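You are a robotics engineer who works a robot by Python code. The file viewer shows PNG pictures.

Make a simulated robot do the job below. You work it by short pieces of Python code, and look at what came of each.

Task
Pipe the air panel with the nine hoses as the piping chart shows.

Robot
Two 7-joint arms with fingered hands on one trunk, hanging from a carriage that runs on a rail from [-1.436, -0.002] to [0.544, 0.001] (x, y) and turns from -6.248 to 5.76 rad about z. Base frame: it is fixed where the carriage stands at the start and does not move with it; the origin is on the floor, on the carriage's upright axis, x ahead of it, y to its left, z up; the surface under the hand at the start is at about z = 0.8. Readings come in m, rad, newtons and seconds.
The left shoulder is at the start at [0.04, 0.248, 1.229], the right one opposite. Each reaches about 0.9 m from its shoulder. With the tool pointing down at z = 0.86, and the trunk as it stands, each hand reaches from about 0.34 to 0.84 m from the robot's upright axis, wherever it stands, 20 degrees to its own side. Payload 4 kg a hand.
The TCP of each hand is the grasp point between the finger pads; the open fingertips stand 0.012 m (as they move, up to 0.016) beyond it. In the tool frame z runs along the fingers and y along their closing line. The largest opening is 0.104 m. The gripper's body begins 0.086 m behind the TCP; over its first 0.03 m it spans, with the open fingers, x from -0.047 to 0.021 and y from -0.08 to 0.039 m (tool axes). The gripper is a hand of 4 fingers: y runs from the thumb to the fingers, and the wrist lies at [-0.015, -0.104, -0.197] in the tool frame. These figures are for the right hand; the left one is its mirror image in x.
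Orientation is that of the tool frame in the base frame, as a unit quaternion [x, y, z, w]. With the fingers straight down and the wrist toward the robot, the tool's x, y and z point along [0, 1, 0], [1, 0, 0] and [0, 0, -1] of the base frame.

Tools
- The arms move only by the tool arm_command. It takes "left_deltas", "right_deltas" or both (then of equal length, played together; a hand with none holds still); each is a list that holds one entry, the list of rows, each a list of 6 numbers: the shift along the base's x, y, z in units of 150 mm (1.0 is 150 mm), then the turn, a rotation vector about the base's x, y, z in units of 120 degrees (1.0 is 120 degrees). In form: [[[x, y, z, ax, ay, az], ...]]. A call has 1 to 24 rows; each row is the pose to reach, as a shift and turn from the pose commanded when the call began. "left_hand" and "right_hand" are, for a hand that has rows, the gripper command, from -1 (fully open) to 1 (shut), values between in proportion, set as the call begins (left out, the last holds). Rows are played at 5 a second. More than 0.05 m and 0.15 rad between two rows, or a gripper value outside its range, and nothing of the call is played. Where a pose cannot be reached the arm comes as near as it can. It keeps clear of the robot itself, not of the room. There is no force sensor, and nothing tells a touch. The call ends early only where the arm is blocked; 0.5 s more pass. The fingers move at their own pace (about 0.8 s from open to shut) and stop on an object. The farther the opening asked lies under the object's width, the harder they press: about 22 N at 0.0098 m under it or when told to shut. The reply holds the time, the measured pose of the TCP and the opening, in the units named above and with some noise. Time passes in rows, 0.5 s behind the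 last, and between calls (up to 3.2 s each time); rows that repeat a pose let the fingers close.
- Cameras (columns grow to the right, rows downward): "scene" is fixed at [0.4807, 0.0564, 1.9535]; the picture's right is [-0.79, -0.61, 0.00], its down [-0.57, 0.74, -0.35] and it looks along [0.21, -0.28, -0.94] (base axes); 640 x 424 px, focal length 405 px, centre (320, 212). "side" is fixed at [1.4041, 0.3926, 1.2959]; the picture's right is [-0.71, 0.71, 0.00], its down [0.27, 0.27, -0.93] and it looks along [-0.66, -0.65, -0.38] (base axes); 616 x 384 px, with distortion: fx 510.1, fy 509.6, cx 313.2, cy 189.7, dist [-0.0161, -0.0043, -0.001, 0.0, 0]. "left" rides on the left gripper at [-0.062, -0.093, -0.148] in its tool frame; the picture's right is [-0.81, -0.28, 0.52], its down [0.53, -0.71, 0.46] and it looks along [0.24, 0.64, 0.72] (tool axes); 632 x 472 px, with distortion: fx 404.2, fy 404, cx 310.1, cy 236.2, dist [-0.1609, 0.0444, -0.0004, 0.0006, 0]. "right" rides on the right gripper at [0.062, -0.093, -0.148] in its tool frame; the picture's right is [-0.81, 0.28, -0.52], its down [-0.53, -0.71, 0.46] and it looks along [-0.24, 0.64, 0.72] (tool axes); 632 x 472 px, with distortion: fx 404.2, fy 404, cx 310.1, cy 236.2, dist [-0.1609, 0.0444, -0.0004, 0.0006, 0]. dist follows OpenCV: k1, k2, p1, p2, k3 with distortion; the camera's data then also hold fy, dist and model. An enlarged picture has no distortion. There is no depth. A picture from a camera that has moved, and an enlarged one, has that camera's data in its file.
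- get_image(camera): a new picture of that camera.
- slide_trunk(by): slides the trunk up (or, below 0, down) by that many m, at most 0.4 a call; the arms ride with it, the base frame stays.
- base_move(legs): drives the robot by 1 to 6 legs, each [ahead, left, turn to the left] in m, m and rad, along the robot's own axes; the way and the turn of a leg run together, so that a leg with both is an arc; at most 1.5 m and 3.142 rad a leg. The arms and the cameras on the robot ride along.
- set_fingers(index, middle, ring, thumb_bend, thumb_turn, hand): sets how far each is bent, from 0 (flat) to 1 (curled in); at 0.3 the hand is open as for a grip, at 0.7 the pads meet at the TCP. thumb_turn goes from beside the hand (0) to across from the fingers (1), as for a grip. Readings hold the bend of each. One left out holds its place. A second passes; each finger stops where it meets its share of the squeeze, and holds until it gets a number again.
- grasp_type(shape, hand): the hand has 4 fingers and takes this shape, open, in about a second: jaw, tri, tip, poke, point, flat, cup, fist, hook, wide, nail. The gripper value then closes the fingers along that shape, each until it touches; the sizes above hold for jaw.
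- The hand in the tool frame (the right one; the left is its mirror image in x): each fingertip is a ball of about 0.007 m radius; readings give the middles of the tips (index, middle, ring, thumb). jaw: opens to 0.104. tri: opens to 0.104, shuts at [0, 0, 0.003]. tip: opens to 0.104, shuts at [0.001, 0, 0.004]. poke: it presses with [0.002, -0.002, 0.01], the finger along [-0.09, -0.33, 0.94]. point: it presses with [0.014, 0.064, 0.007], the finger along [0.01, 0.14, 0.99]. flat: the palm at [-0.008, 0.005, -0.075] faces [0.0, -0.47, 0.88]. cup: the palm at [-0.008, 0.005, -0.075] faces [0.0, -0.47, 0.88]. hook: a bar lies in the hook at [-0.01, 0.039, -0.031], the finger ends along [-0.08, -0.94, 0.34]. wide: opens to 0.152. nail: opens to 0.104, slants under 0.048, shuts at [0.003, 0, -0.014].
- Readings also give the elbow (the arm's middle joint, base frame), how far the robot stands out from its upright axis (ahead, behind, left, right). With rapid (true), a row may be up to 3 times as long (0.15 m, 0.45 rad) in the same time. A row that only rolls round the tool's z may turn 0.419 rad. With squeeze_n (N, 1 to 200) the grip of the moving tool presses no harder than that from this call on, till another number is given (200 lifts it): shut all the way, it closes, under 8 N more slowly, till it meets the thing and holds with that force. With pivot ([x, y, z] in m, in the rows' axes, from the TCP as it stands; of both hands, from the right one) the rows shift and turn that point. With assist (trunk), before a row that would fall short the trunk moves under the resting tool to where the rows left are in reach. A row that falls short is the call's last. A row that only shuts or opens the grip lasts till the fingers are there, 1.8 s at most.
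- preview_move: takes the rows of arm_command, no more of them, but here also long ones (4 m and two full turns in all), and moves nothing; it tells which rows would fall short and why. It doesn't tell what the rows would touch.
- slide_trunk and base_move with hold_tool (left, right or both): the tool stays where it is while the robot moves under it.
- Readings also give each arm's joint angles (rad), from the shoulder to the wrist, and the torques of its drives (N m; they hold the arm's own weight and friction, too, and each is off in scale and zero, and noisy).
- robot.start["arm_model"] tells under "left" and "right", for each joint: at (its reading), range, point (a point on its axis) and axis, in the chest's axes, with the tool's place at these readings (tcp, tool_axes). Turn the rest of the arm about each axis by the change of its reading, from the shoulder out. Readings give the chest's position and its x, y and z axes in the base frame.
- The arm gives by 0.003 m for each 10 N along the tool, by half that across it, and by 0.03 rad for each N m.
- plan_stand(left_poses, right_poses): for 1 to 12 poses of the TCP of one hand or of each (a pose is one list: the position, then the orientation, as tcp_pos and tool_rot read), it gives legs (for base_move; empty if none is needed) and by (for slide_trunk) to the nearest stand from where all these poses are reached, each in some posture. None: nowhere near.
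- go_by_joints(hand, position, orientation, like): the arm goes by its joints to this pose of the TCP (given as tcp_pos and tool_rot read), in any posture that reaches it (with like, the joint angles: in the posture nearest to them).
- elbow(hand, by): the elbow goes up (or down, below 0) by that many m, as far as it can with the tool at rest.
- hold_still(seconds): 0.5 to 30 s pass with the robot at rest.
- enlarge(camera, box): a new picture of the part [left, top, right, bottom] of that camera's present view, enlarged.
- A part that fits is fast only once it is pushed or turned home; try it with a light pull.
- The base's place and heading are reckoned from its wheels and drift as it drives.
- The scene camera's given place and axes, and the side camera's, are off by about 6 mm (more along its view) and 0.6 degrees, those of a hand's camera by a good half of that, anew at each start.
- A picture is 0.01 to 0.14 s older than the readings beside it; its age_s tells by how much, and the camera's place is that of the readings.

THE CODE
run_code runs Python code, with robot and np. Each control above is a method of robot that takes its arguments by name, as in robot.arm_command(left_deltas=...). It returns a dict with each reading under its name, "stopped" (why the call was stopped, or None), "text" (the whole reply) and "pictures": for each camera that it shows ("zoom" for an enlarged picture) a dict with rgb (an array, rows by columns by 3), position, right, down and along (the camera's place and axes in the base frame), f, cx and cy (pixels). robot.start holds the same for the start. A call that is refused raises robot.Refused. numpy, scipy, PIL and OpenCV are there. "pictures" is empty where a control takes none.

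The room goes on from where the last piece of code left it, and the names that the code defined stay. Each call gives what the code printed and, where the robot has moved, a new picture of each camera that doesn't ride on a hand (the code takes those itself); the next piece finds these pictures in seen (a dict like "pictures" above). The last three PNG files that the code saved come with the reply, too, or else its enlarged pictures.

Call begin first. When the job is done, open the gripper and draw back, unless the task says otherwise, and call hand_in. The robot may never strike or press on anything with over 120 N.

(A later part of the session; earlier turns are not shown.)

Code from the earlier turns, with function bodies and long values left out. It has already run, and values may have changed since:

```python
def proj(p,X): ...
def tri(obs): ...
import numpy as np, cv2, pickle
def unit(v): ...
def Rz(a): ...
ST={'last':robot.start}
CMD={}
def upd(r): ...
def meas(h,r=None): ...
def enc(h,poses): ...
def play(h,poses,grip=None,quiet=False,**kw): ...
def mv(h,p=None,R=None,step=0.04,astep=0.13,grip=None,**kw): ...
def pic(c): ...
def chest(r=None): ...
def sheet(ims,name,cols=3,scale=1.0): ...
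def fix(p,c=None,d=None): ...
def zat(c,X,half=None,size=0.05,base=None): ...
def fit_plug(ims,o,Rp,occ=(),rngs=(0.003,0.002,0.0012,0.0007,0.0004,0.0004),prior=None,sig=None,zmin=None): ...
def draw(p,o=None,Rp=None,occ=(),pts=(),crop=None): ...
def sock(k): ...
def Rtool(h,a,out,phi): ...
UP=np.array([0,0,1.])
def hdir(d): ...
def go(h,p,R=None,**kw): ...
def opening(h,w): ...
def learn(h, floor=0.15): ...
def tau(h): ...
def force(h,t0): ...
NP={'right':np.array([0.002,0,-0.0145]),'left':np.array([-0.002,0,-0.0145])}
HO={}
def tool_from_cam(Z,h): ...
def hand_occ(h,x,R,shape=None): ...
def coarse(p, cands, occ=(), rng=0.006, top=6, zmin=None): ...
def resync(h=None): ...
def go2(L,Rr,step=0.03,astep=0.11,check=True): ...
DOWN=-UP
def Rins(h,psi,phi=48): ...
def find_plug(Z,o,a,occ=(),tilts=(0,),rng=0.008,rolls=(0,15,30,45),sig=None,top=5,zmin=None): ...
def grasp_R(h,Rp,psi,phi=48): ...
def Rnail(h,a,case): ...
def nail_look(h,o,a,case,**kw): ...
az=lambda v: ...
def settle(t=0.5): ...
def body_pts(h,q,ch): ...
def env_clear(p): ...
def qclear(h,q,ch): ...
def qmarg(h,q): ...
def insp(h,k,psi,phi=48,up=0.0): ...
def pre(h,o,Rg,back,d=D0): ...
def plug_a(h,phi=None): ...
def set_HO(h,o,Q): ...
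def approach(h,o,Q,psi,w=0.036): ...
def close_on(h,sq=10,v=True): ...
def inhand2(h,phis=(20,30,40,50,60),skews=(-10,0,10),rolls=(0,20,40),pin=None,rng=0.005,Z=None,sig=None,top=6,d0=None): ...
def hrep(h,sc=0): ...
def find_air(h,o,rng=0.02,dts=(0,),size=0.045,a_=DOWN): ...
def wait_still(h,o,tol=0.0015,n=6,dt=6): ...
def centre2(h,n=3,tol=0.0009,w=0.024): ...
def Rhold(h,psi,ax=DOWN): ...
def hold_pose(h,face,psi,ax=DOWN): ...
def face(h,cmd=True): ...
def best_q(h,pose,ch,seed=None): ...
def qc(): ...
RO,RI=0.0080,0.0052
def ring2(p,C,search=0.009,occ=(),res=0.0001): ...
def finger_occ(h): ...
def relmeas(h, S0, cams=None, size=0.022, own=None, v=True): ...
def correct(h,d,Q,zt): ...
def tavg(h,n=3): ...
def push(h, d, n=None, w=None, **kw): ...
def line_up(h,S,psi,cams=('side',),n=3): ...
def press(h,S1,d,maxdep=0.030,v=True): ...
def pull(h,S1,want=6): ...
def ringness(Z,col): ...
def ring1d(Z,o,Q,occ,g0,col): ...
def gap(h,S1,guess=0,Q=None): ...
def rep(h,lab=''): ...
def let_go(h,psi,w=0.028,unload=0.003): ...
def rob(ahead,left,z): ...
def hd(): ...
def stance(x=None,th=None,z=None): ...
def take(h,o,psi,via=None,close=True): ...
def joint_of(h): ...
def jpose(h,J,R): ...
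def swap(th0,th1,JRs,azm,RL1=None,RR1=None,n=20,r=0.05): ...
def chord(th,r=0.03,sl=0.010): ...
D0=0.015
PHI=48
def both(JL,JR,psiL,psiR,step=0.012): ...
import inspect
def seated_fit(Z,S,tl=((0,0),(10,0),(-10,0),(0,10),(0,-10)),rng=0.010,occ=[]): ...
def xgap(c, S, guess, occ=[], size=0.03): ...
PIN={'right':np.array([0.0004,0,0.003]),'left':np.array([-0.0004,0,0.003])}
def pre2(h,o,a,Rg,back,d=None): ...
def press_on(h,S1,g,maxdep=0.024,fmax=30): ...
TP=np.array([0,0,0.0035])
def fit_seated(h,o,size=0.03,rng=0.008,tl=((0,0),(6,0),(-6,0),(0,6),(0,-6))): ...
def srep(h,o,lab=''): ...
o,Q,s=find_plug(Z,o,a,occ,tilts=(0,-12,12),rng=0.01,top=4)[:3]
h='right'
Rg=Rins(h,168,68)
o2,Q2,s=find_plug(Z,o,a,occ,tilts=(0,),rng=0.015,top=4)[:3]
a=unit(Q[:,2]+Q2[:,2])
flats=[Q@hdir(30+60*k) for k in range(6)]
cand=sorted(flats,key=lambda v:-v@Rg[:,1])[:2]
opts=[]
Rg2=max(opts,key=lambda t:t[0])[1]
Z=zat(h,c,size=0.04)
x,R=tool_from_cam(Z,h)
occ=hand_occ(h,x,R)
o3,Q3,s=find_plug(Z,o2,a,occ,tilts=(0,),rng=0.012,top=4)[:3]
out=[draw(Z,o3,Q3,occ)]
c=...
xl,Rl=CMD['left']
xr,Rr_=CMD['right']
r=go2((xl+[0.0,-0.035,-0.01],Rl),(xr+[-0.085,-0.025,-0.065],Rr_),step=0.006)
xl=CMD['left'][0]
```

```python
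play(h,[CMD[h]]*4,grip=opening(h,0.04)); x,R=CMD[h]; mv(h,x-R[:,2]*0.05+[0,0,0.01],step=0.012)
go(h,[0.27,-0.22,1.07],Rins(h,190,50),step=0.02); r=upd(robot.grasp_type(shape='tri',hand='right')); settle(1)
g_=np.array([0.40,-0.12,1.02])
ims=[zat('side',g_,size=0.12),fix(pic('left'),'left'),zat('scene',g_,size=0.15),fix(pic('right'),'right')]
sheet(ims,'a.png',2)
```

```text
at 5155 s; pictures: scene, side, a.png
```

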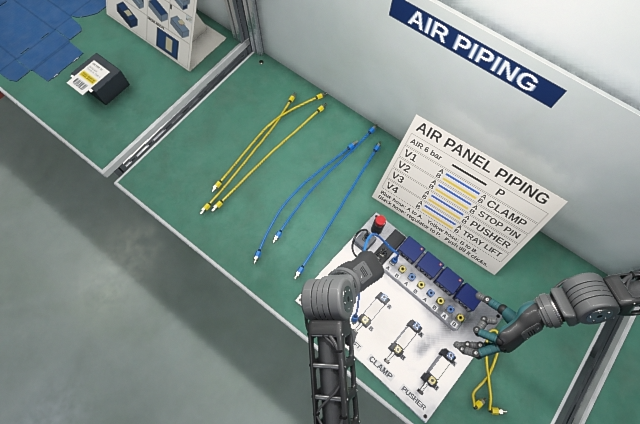

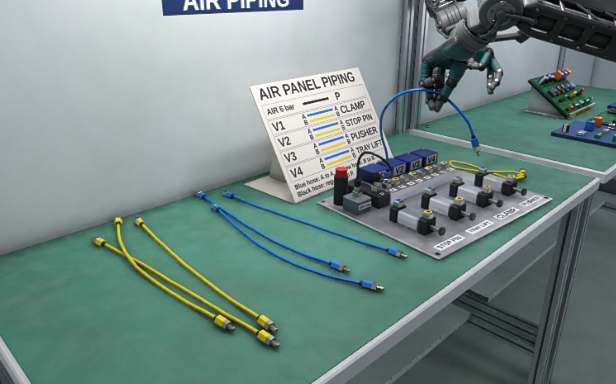

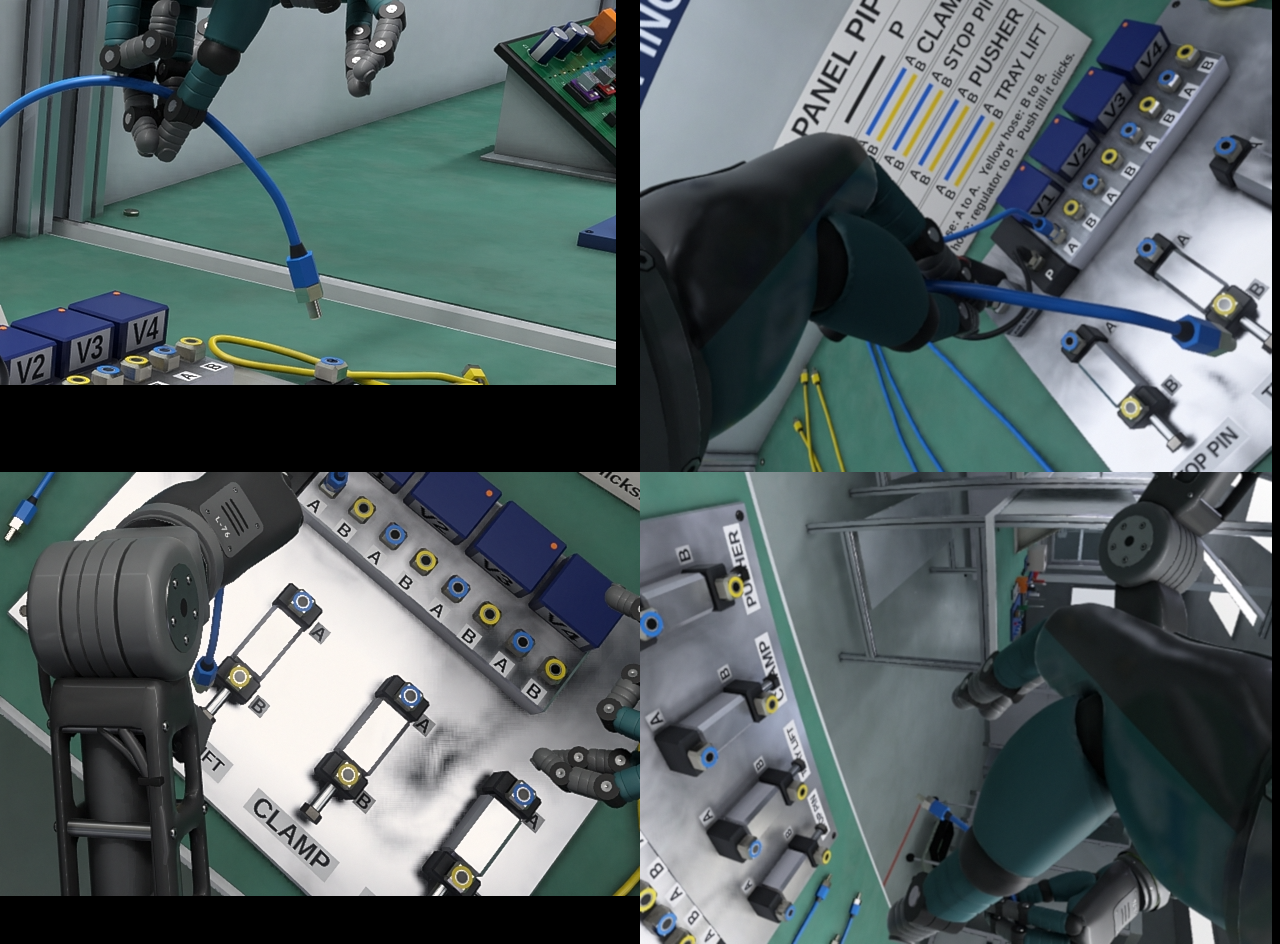

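```python
o,e=tri([(ims[0],310,288),(ims[3],297,335),(ims[1],582,343)]); j,e2=tri([(ims[0],296,245),(ims[1],538,327),(ims[2],211,185)]); a=unit(o-j); print(o,e,j,e2,a)
def take(h,o,psi,via=None,close=True,a=DOWN,phi=None,sq=12):
    phi=PHI if phi is None else phi
    Rg=Rtool(h,a,hdir(psi),phi); p=pre2(h,o,a,Rg,0.06)
    if via is not None:
        r=go(h,p+np.array(via),Rg,step=0.03,grip=opening(h,0.05))
        if r is None or r['bad']: raise RuntimeError('via')
    r=go(h,p,Rg,step=0.02,grip=opening(h,0.05))
    if r is None or r['bad']: raise RuntimeError('pre')
    learn(h); settle(0.6); learn(h); print(r[h+'_joint angles'],qc())
    o,Q,s,im=find_air(h,o,rng=0.022,dts=(-0.012,0,0.012),a_=a)
    if s<0.5: return False,[im,pic(h)['rgb']]
    for i in range(5):
        os_=[]
        for k in range(3):
            Z=zat(h,o-Q[:,2]*0.01,size=0.04); x,R=tool_from_cam(Z,h); occ=hand_occ(h,x,R); o_,Q_,s_=find_plug(Z,o,Q[:,2],occ,rng=0.018,rolls=(0,15,30,45),top=2)[:3]
            if s_>0.5: os_.append(o_); Q=Q_
            if k<2: settle(0.5+0.17*k)
        if len(os_)>=3:
            o=(np.max(os_,axis=0)+np.min(os_,axis=0))/2; sp=np.ptp(np.array(os_),axis=0); print('spread',np.round(sp*1000,1))
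            if sp.max()<0.005: break
        settle(8)
    Rg=grasp_R(h,Q,psi,phi); a=Q[:,2]; print('psi',round(az(-Rg[:,2])%360),'o',np.round(o,4),np.round(a,2))
    mv(h,pre2(h,o,a,Rg,0.03),Rg,step=0.012,astep=0.08); mv(h,pre2(h,o,a,Rg,0.0),step=0.006,grip=opening(h,0.04))
    play(h,[CMD[h]]*4,grip=opening(h,0.022)); settle(1.0)
    ims=[inhand2(h,phis=(phi,),skews=(0,),rolls=(0,15,45),rng=0.009,top=3)]
    for i in range(4):
        ot,Rt=HO[h]; d=ot-Rt[:,2]*D0-PIN[h]
        if np.linalg.norm(d*[1,0.4,1])<0.0011: break
        mv(h,CMD[h][0]+CMD[h][1]@d,step=0.003); settle(0.8)
        ims.append(inhand2(h,phis=(phi,),skews=(0,),rolls=(0,15,45),rng=0.006,top=3))
    ot,Rt=HO[h]; d=ot-Rt[:,2]*D0-PIN[h]
    if np.linalg.norm(d*[1,0.4,1])>0.0016 or not close: return False,ims[-2:]
    close_on(h,sq,v=False); ims.append(inhand2(h,phis=(30,38,46,54),skews=(-8,0),rolls=(0,20,40)))
    return True,ims[-2:]
ok,out=take('right',o,185,via=[-0.03,0,0.02],a=a,phi=50); print(ok)
sheet(out+[zat('side',o,size=0.12)],'a.png',2)
```

```text
[ 0.4692 -0.0749  0.9897] [0.0032, 0.005, 0.0055] [ 0.469  -0.0888  1.0087] [0.0005, 0.0029, 0.0031] [ 0.0076  0.5922 -0.8058]
[0.471, 0.497, -0.871, 1.59, 2.206, -0.497, -2.25] [0.311, 0.09]
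air [ 0.4611 -0.0818  0.9922] moved [-8.1 -6.9  2.4] [ 0.02  0.6  -0.8 ] score 0.32 corner az 3
False
at 5160 s; pictures: scene, side, a.png
```

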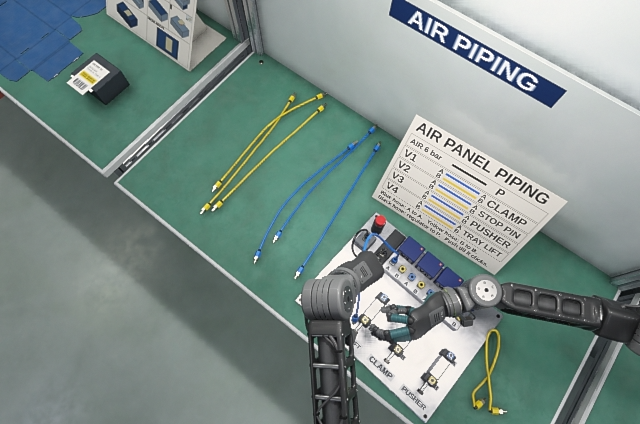

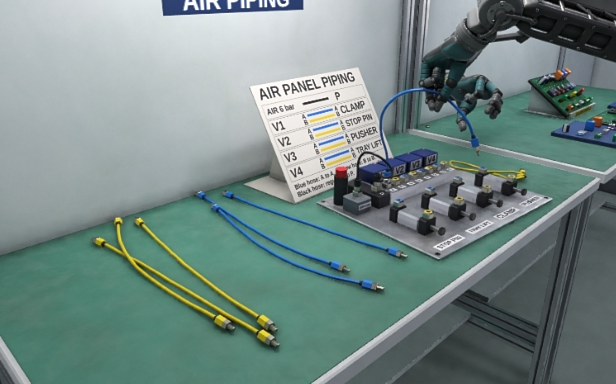

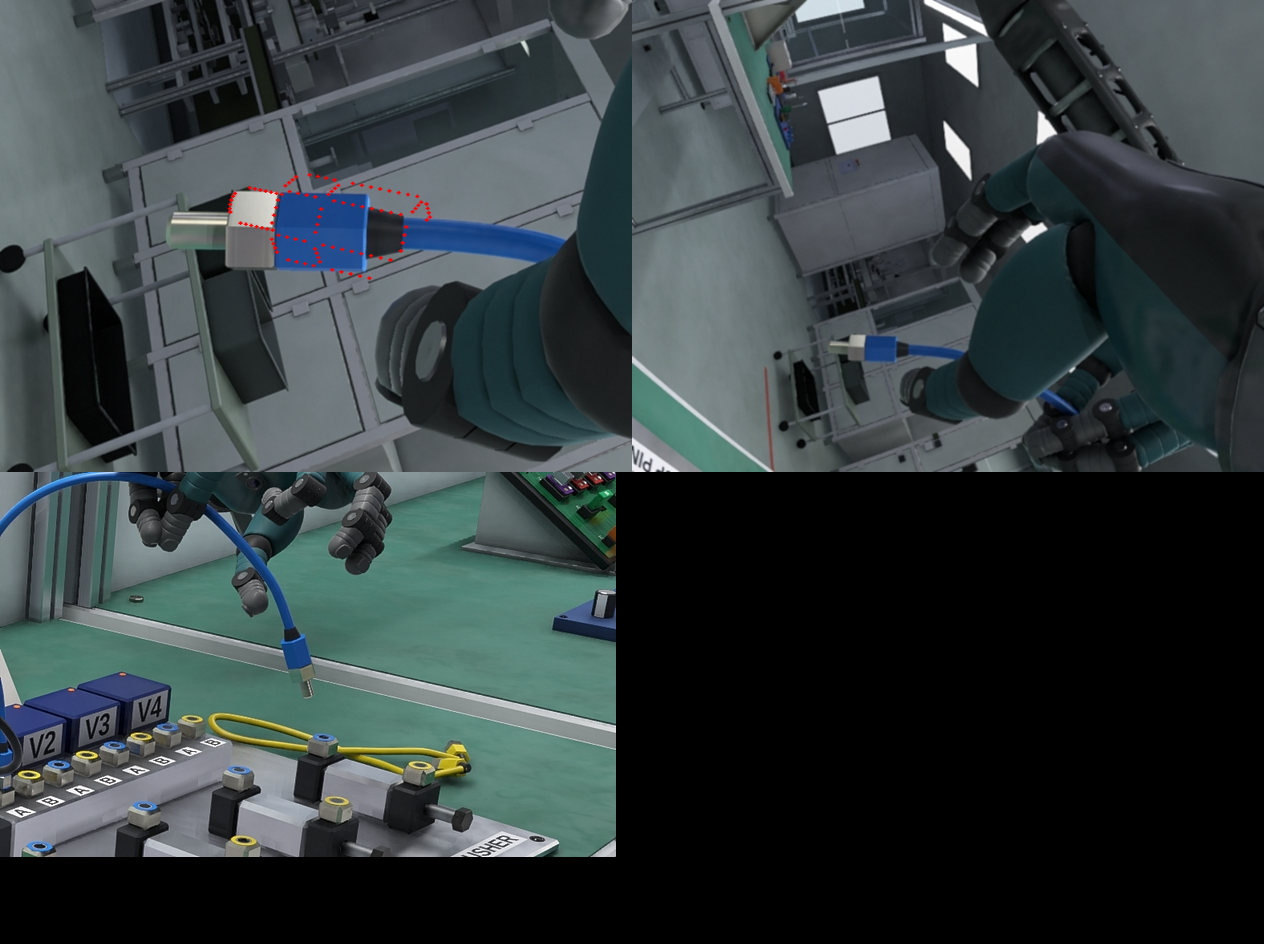

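```python
Z=zat(h,o+UP*0.01,size=0.04); x,R=tool_from_cam(Z,h); occ=hand_occ(h,x,R)
o,Q,s=find_plug(Z,o,unit([-0.1,0.28,-0.95]),occ,tilts=(0,-10,10),rng=0.02,top=4)[:3]; print(o,Q[:,2],s)
if s>0.6:
    ok,out=take('right',o,185,a=Q[:,2],phi=50); print(ok)
    sheet(out+[zat('side',o,size=0.12)],'a.png',2)
```

```text
[ 0.4645 -0.0778  0.9804] [-0.202   0.2933 -0.9344] 0.8037781527510073
[0.998, 0.586, -1.363, 1.611, 1.911, -0.456, -1.632] [0.313, 0.098]
air [ 0.4666 -0.0772  0.9807] moved [2.1 0.6 0.2] [-0.14  0.33 -0.93] score 0.76 corner az 26
spread [0.1 0.2 0.1]
psi 223 o [ 0.4665 -0.0773  0.9808] [-0.14  0.34 -0.93]
right pinch pt [-0.9 -2.3  3.2] tip [20.8 -2.9 19.2] phi 53.6 skew -1.2 roll(30=flat) 30 score 0.77
right pinch pt [0.6 0.5 2.9] tip [22.5 -0.4 18.7] phi 54.3 skew -1.8 roll(30=flat) 30 score 0.76
opening 0.0142 [[0.0081, 0.014, 0.0047], [-0.0093, 0.0132, 0.0037], [-0.0249, -0.0045, -0.0644], [-0.0002, -0.0095, 0.003]]
right pinch pt [ 0.4 -0.5  4.5] tip [20.6 -2.4 22.3] phi 48.6 skew -3.9 roll(30=flat) 50 score 0.78
True
at 5175 s; pictures: scene, side, a.png
```

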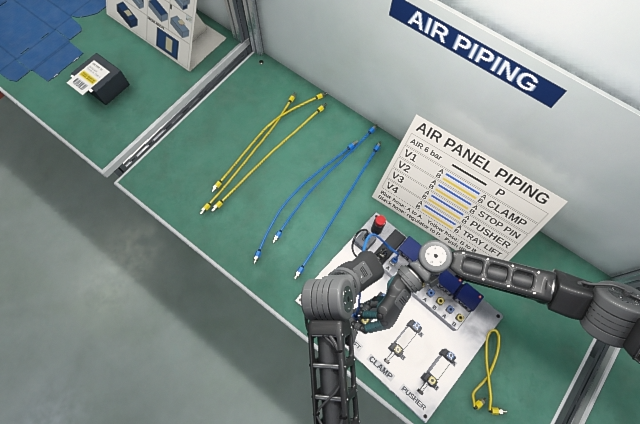

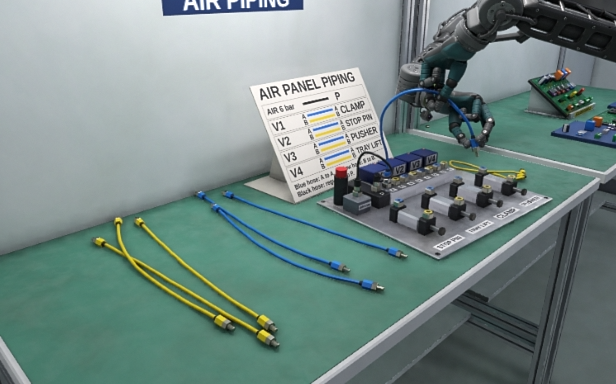

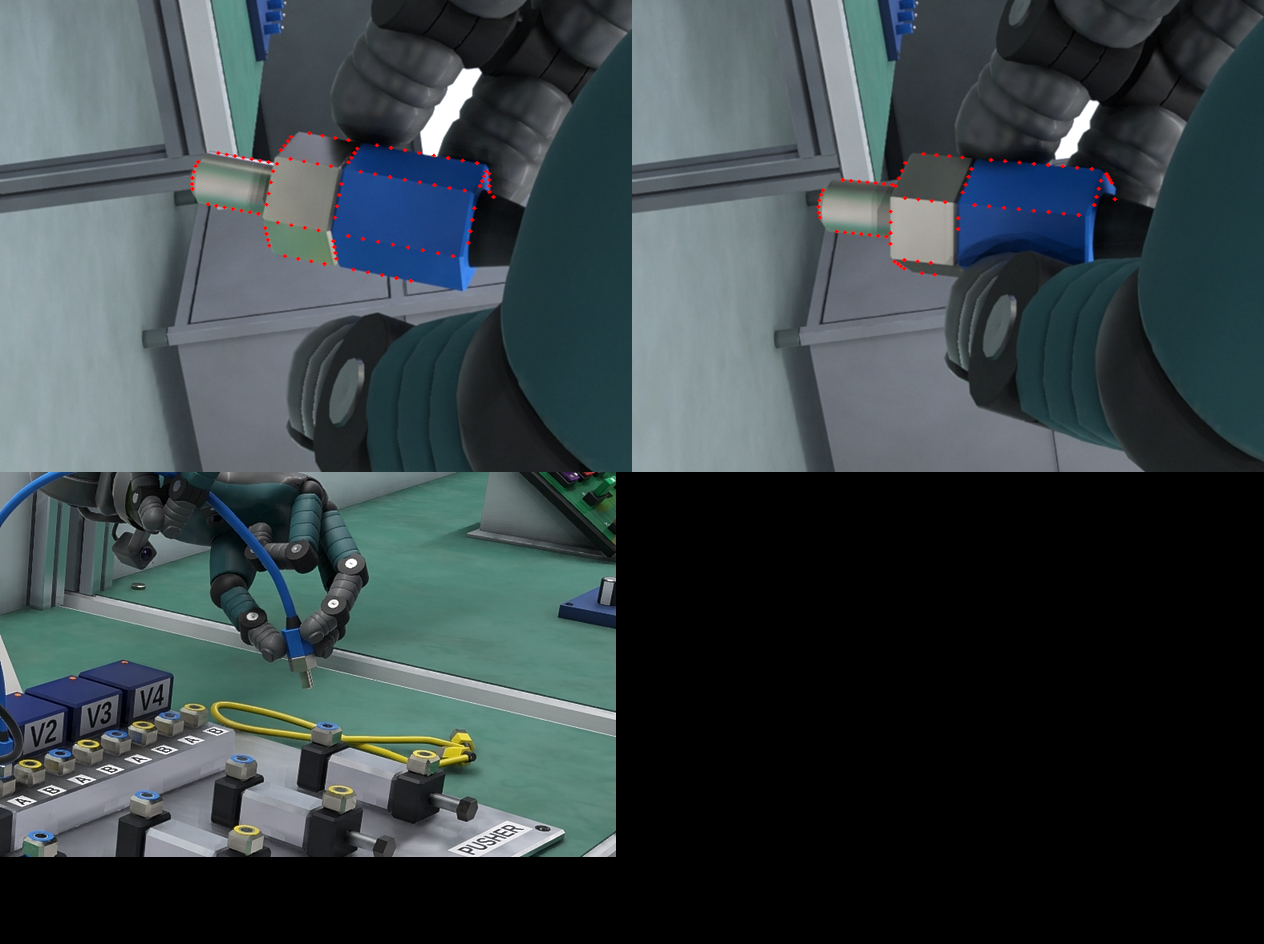

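```python
play('left',[CMD['left']]*4,grip=opening('left',0.045)); xl,Rl=CMD['left']
mv('left',xl+[0,0.0,0.07],step=0.012); go('left',[0.52,0.02,1.18],Rins('left',130,40),step=0.025)
ims=[zat('side',[0.45,-0.18,1.0],size=0.17)]
S=sock('CA')+[0.002,0.001,0]
r=go(h,*hold_pose(h,[0.40,-0.14,0.96],205),step=0.012,astep=0.06); r=go(h,*hold_pose(h,S+UP*0.045,192),step=0.010,astep=0.06); settle(0.5); learn(h)
ims+=[inhand2(h,phis=(40,48,56),skews=(-8,0),rolls=(0,20,40)),zat('side',[0.42,-0.2,0.98],size=0.17),pic('left')]
print(qc(),ST['last']['right_fingertips'])
sheet(ims,'a.png',2)
```

```text
right pinch pt [ 1.8 -1.9  2.2] tip [21.4 -6.  20.3] phi 47.0 skew -8.7 roll(30=flat) 45 score 0.77
[0.436, -0.001] [[0.0085, 0.0127, 0.0031], [-0.0089, 0.0113, 0.0027], [-0.0245, -0.0037, -0.0664], [0.0004, -0.0105, 0.0018]]
at 5185 s; pictures: scene, side, a.png
```

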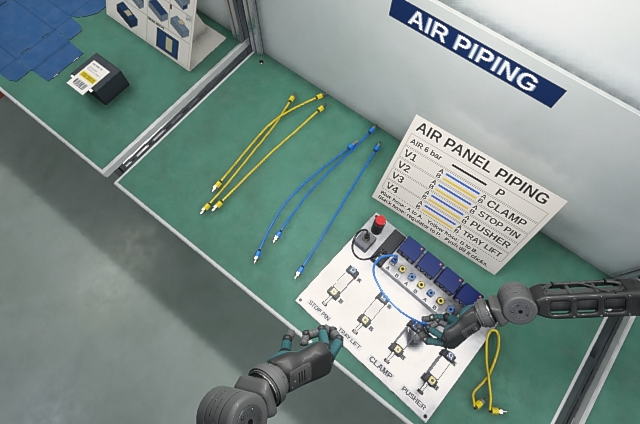

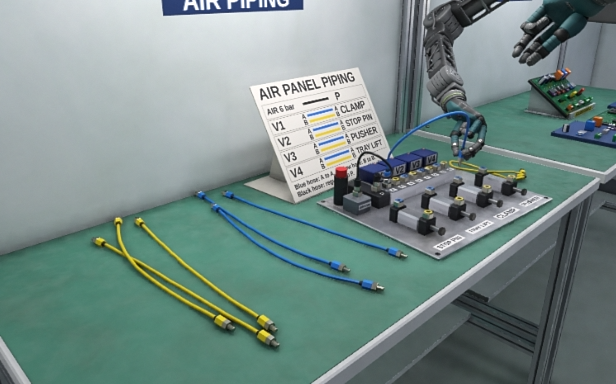

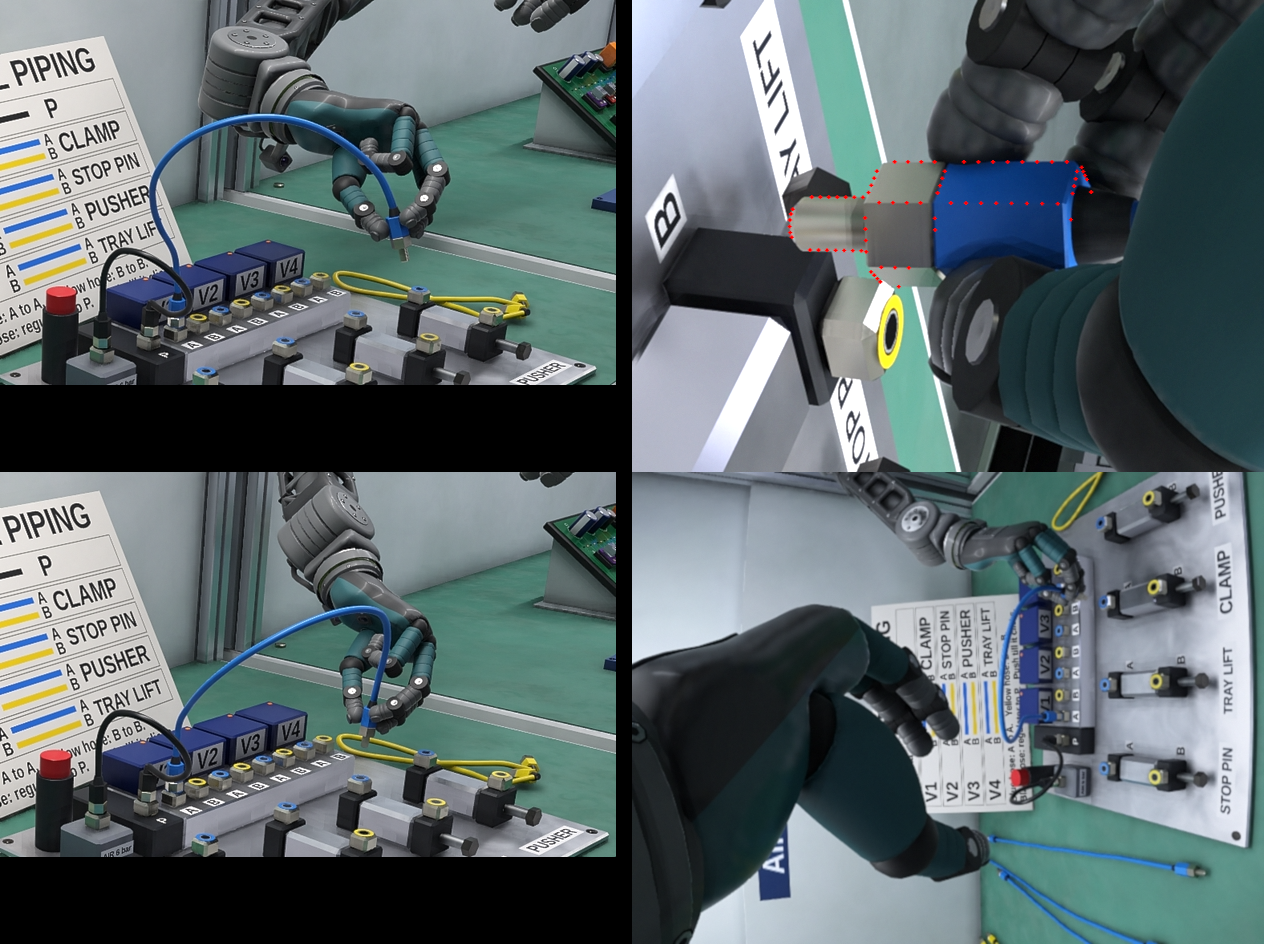

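```python
def qwhere(h):
    q=np.array(ST['last'][h+'_joint angles']); L=[(round(float(env_clear(p)-r),3),np.round(p,3).tolist(),r,i) for i,(p,r) in enumerate(body_pts(h,q,chest())[0])]; return sorted(L)[:3]
print(qwhere('right'),ST['last']['right_elbow'],ST['last']['right_joint angles'])
sheet([zat('side',ST['last']['right_elbow'],size=0.3),pic('left')],'a.png',2)
```

```text
[(-0.001, [-0.068, -0.508, 1.179], 0.06, 2), (0.07, [-0.091, -0.43, 1.234], 0.06, 1), (0.072, [0.187, -0.306, 0.963], 0.025, 6)] [-0.0688, -0.5075, 1.1778] [0.646, 0.855, -1.311, 1.785, 1.775, -0.335, -2.035]
at 5185 s; pictures: a.png
```

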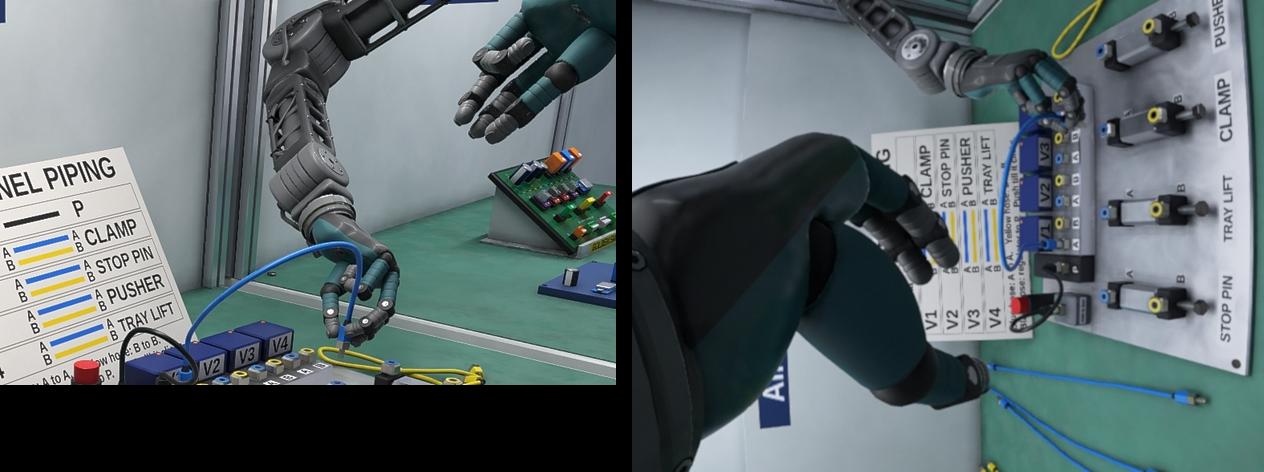

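```python
r=upd(robot.elbow(hand='right',by=-0.07)); settle(0.5); resync(h); print(r['right_joint angles'],qwhere('right')[:2])
im=inhand2(h,phis=(40,48,56),skews=(-8,0),rolls=(0,20,40))
d,S1,Q,ims=line_up(h,S,190,cams=('side','left'))
sheet([im]+ims,'a.png',2)
```

```text
[0.26, 0.698, -0.803, 1.787, 1.482, -0.628, -1.998] [(0.04, [-0.114, -0.46, 1.112], 0.06, 2), (0.07, [0.189, -0.308, 0.962], 0.025, 6)]
right pinch pt [ 1.4 -1.5  2.9] tip [20.6 -5.6 21.5] phi 46.0 skew -8.7 roll(30=flat) 44 score 0.73
right pinch pt [ 1.5 -0.8  3.3] tip [20.1 -5.  22.4] phi 44.4 skew -8.8 roll(30=flat) 43 score 0.73
 own d [-2.5  2.6  7.3] ring 0.98 1.022 tilt [ 1.9 -0.1]
  side d [-2.1  3.6  5.6] ring 0.7 plug 0.8 
  left d [-0.   3.4  5.3] ring 0.84 plug 0.43 
 fused d [0.  4.4 6.3] n 3
right pinch pt [ 1.4 -0.7  3.5] tip [20.  -4.6 22.7] phi 44.1 skew -8.4 roll(30=flat) 44 score 0.72
 own d [-1.  -1.   4.3] ring 0.98 1.018 tilt [0.3 0.3]
  side d [-0.3 -0.4  3.4] ring 0.67 plug 0.9 
  left d [ 0.4 -0.7  2.8] ring 0.81 plug 0.44 
 fused d [0.6 0.  3.6] n 3
at 5191 s; pictures: scene, side, a.png
```

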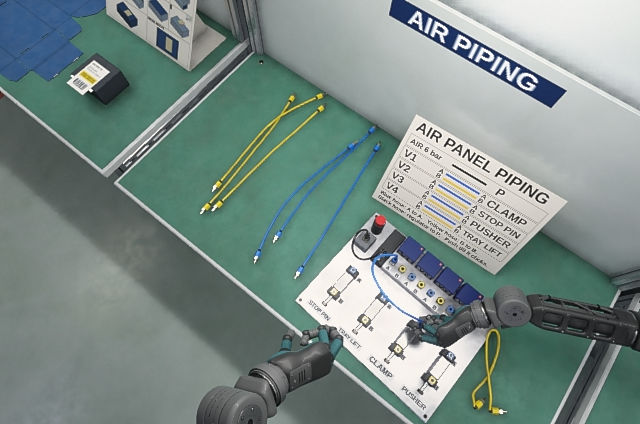

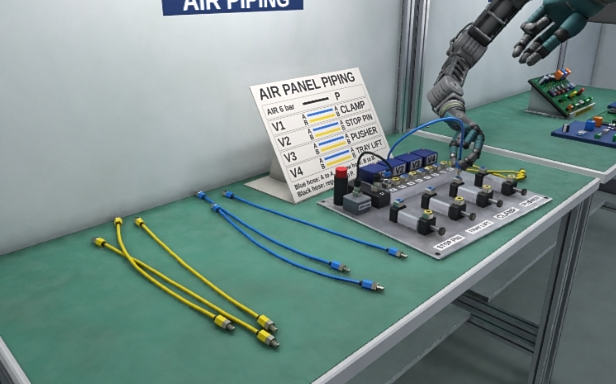

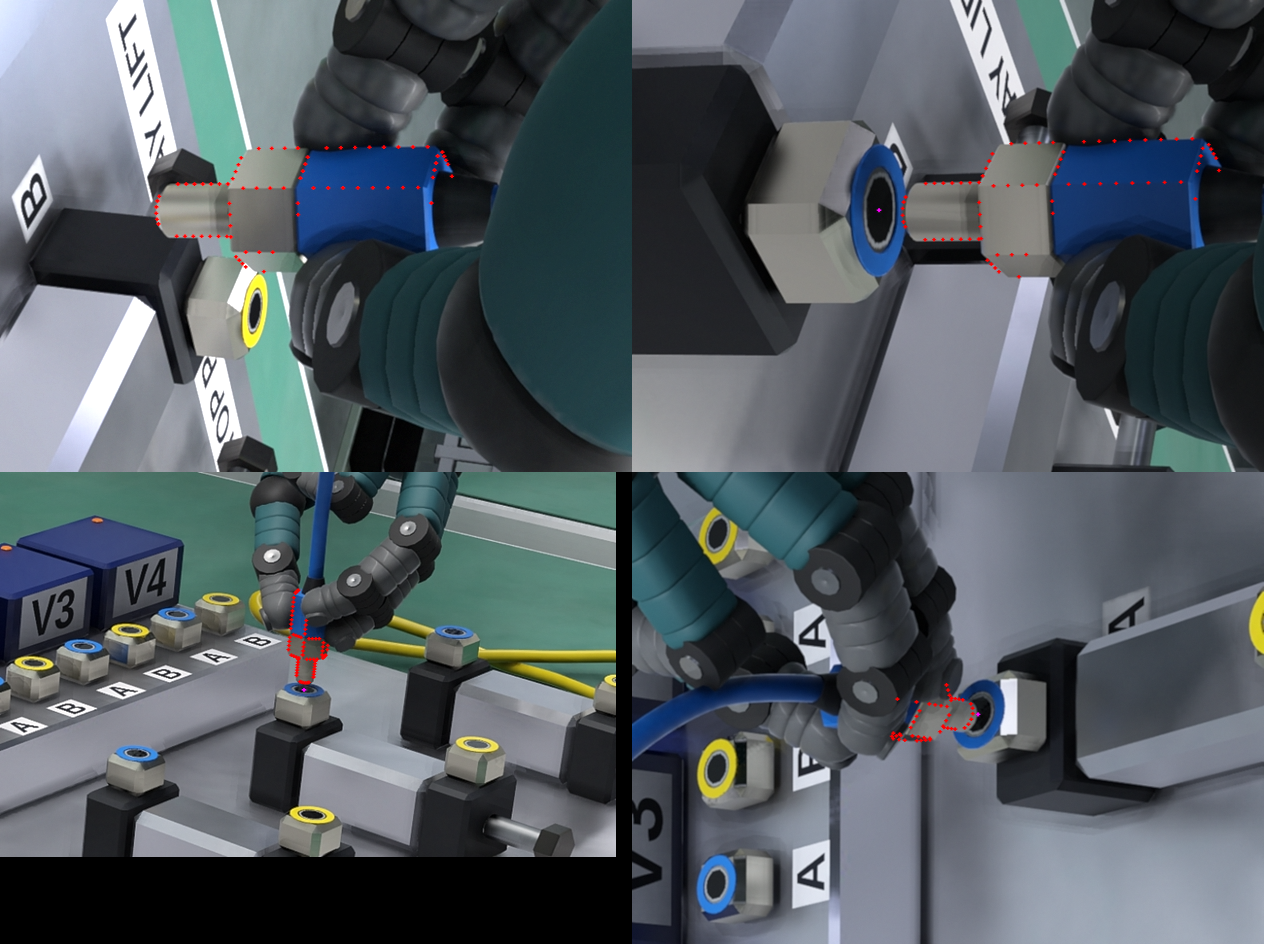

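```python
def track(h,o,Q,g,rng=0.004):
    # follow a plug that stands in its socket; o is where its face is expected
    Z=zat(h,o+UP*0.010,size=0.028); x,R=tool_from_cam(Z,h); occ=hand_occ(h,x,R); zm=o[2]-g+0.001
    cs=coarse(Z,[(o,Q@Rz(dr)) for dr in (0,-10,10,20,-20)],occ,rng,4,zm)
    if not cs: return None
    o1,Q1,s=max([fit_plug([Z],c[1],c[2],occ,rngs=(0.0015,0.001,0.0007,0.0004,0.0004),sig=[0.001]*3+[0.1]*3,zmin=zm) for c in cs],key=lambda r:r[2])
    g1,sc=ring1d(Z,o1,Q1,occ,max(g,0.001),ST['col']); im=draw(Z,o1,Q1,occ); A=np.radians(np.arange(0,360,15))
    for u,v in proj(Z,o1+Q1[:,2]*g1+np.c_[np.cos(A),np.sin(A),0*A]*RO): cv2.circle(im,(int(u),int(v)),1,(0,255,0),-1)
    return o1,Q1,s,g1,sc,R.T@(o1-x),im
def press2(h,S1,d,maxdep=0.034,fmax=27):
    push(h,-d*[1,1,0]*0.7+DOWN*max(0,d[2]-0.001)); settle(0.5); ST['t00']=tau(h); ST['xm0']=meas(h)[0]; ST['xc0']=CMD[h][0].copy(); ST['S1']=S1
    ref=ST['xm0'].copy(); Q=CMD[h][1]@HO[h][1]; o=S1+UP*0.013; g=0.013; dep=0; ims=[]; tl=np.zeros(2); seat=0; stall=0; st='max'
    while dep<maxdep:
        stp=0.005 if dep==0 else 0.004 if g>0.004 else 0.003
        lat=np.zeros(3) if dep==0 else -0.7*(meas(h)[0]-ref)*[1,1,0]
        z0=meas(h)[0][2]; push(h,lat+DOWN*stp); dep+=stp; F=force(h,ST['t00']); adv=min(max(z0-meas(h)[0][2],0),g)*0.6
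        t=track(h,o+DOWN*adv,Q,g-adv)
        if t is None: st='lost'; break
        g_old=g; o,Q,s,g,sc,ot,im=t; ims.append(im); tl=np.degrees(Q[:2,2]); sl=(ot-HO[h][0])@HO[h][1][:,2]
        print('in',round(dep*1000),'F',np.round(F,1),'moved',np.round((meas(h)[0]-ST['xm0'])*1000,1),'gap',round(g*1000,1),round(s,2),round(sc,2),'tilt',np.round(tl,1),'slip',round(sl*1000,1))
        if s<0.45 or sc<0.3: st='unsure'; break
        if dep<0.006:
            if g>0.0105 and F[2]>4: push(h,UP*0.007); st='missed'; break
            push(h,[0,0,0],n=2,squeeze_n=200,**{h+'_hand':1.0})
        ref=ref*0.5+meas(h)[0]*0.0+ref*0.5+np.r_[np.clip(tl,-5,5),0]*0.00022
        if seat: st='home' if g<0.0008 else 'check'; break
        if g<0.0011: seat=1
        if F[2]>fmax or sl<-0.0055 or np.abs(tl).max()>9: st='home?' if seat else 'stuck'; break
    ST['plug']=(o,Q,g); print(st)
    return st,ims
st,ims=press2(h,S1,d)
sheet(ims[-4:],'a.png',2)
```

```text
in 5 F [2.9 1.7 0.9] moved [ 0.   0.1 -3.8] gap 8.7 0.75 0.84 tilt [-0.5 -0.3] slip -0.4
in 9 F [1.1 2.6 3.5] moved [-0.5  1.  -8.7] gap 5.6 0.76 0.78 tilt [ 0.7 -1.9] slip -0.5
in 13 F [-1.1  1.8 10. ] moved [ 0.1  0.1 -9.1] gap 4.6 0.74 0.78 tilt [ 0.  -1.3] slip -1.0
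in 17 F [-2.1  1.5 10.6] moved [  1.1   0.5 -13.4] gap 1.4 0.75 0.78 tilt [-0.5 -1.9] slip -1.8
in 20 F [-0.8  3.4 12. ] moved [ -0.2   0.3 -14.4] gap -0.1 0.7 0.76 tilt [-0.3 -1.9] slip -1.8
in 23 F [-1.9  4.6 16.8] moved [  1.1   0.9 -15.5] gap -0.1 0.7 0.72 tilt [-0.9 -1.3] slip -2.8
home
at 5199 s; pictures: scene, side, a.png
```

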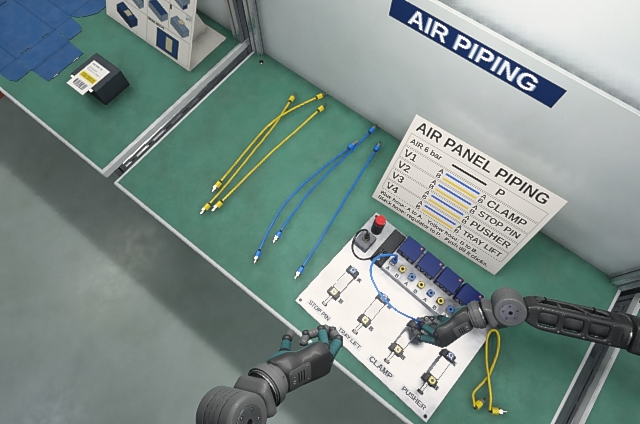

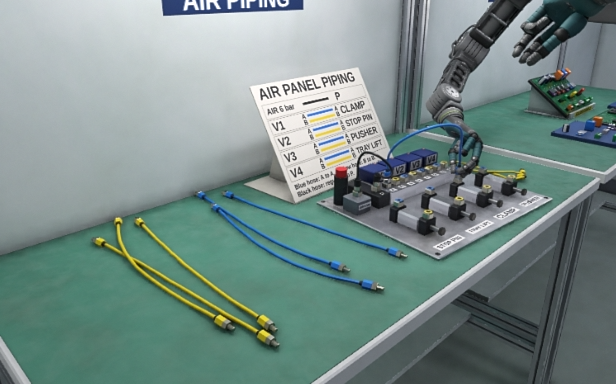

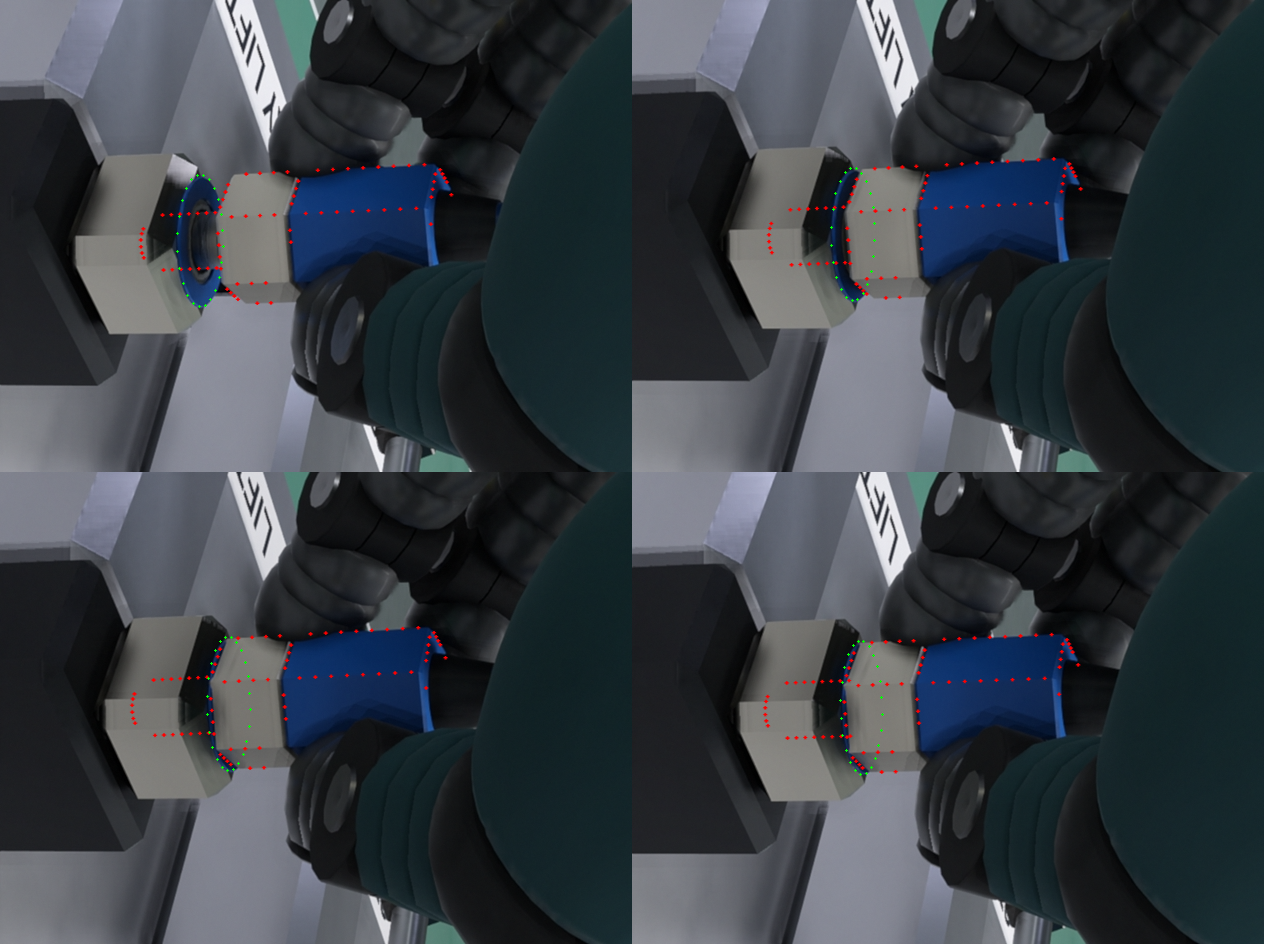

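```python
def finish(h,psi,pl=0.004):
    o,Q,g=ST['plug']; xm=meas(h)[0]; off=ST['xc0']-ST['xm0']
    push(h,xm+off-CMD[h][0],n=5); push(h,UP*pl,n=3); F=force(h,ST['t00']); t=track(h,o,Q,g); ims=[]
    if t: print('pull F',np.round(F,1),'gap',round(t[3]*1000,1),round(t[2],2),round(t[4],2),'tilt',np.round(np.degrees(t[1][:2,2]),1)); ims.append(t[6])
    if t and t[3]>0.0011: print('CAME UP'); return False,ims
    push(h,DOWN*(pl+0.003),n=3)
    upd(robot.arm_command(**{h+'_deltas':[enc(h,[CMD[h]]*4)],h+'_hand':opening(h,0.028)})); settle(0.5); resync(h); x,R=CMD[h]
    mv(h,x+hdir(psi)*0.012+UP*0.008,step=0.005); t=track(h,o,Q,g,rng=0.006)
    if t: print('free gap',round(t[3]*1000,1),round(t[2],2),round(t[4],2),'tilt',np.round(np.degrees(t[1][:2,2]),1)); ims.append(t[6])
    mv(h,x+hdir(psi)*0.04+UP*0.04,step=0.01); learn(h)
    return True,ims
ok,ims=finish(h,190)
sheet(ims+[zat('side',[0.42,-0.2,0.95],size=0.17),pic('left')],'a.png',2)
```

```text
pull F [ 0.3 -0.8 -6.4] gap -0.2 0.77 0.77 tilt [-1.1 -2.3]
free gap 0.4 0.74 0.79 tilt [ 0.9 -0.7]
at 5209 s; pictures: scene, side, a.png
```

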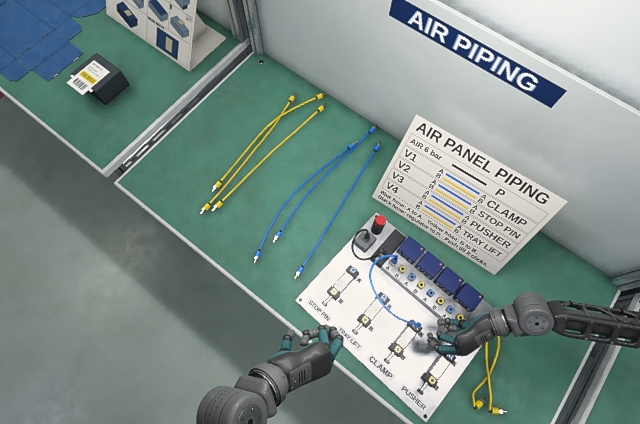

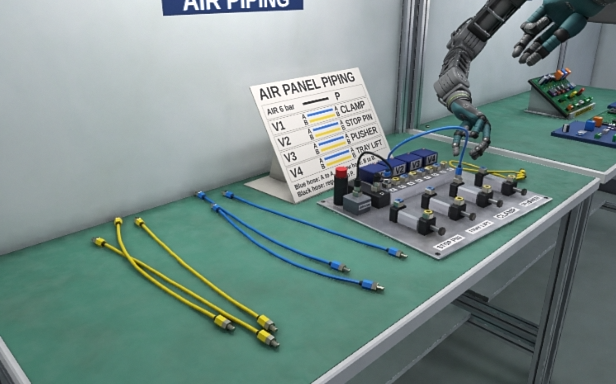

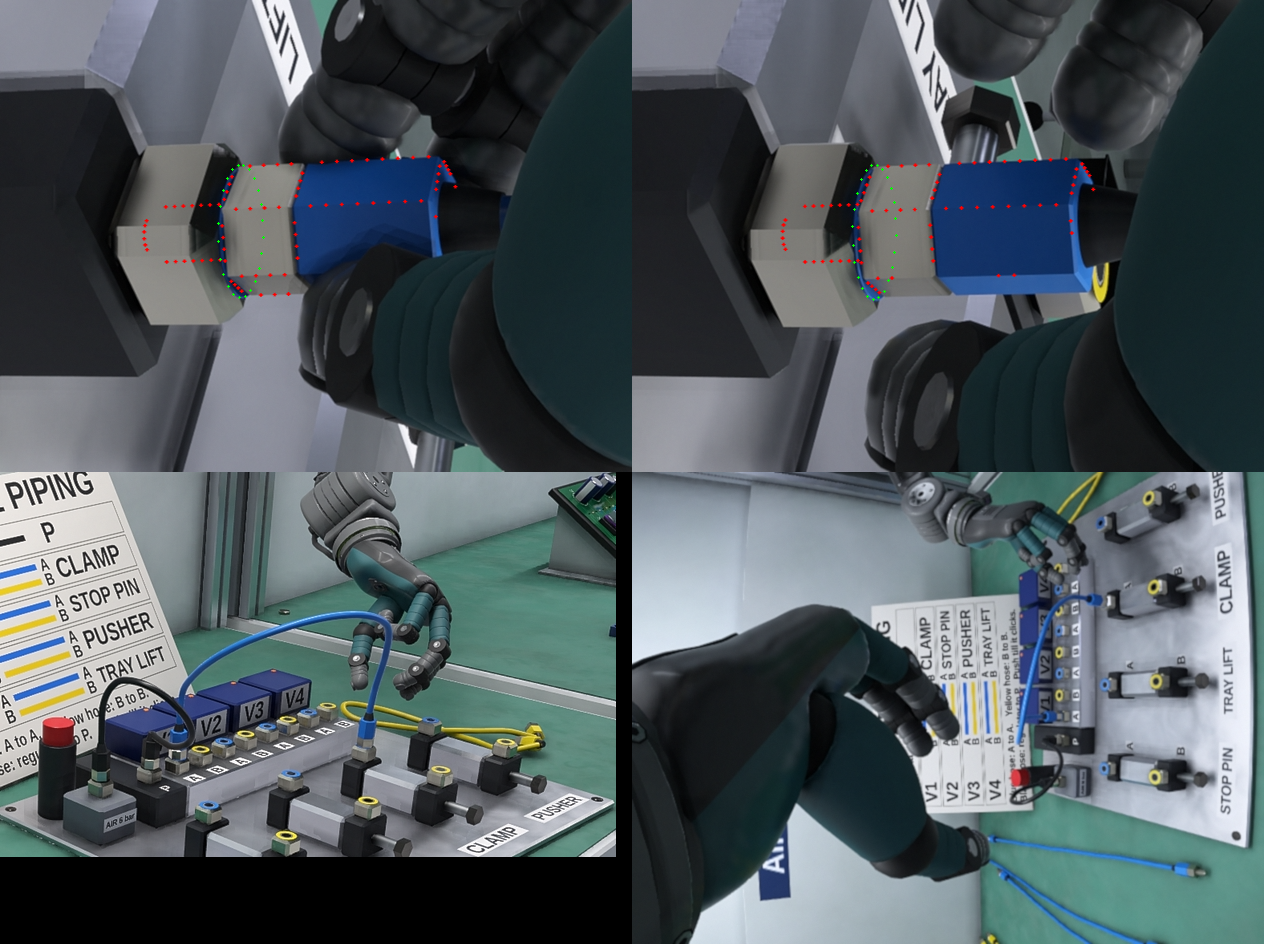

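```python
x,R=CMD['right']; go('right',x+[-0.02,0,0.10],step=0.02); go('right',[0.33,-0.25,1.16],Rins('right',182,48),step=0.03)
print(qwhere('right')[:1],ST['last']['right_joint angles'],ST['last']['left_joint angles'])
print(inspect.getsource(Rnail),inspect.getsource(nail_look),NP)
stance(0.45,-14,1.36)
Z=zat('scene',[1.02,-0.3,0.8],size=0.28); Z2=zat('side',[1.02,-0.15,0.8],size=0.12)
sheet([Z,Z2],'a.png',2)
```

```text
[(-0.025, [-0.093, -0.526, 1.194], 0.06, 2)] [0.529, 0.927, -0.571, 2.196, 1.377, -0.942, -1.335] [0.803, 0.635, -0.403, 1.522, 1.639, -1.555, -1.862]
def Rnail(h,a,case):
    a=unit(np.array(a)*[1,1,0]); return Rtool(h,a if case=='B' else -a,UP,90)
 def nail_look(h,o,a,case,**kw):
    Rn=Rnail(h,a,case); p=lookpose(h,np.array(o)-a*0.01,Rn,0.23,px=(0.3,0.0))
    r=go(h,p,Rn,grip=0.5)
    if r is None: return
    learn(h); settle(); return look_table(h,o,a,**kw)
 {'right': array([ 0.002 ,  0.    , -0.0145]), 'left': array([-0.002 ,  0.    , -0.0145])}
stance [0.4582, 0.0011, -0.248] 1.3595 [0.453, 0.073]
at 5217 s; pictures: scene, side, a.png
```

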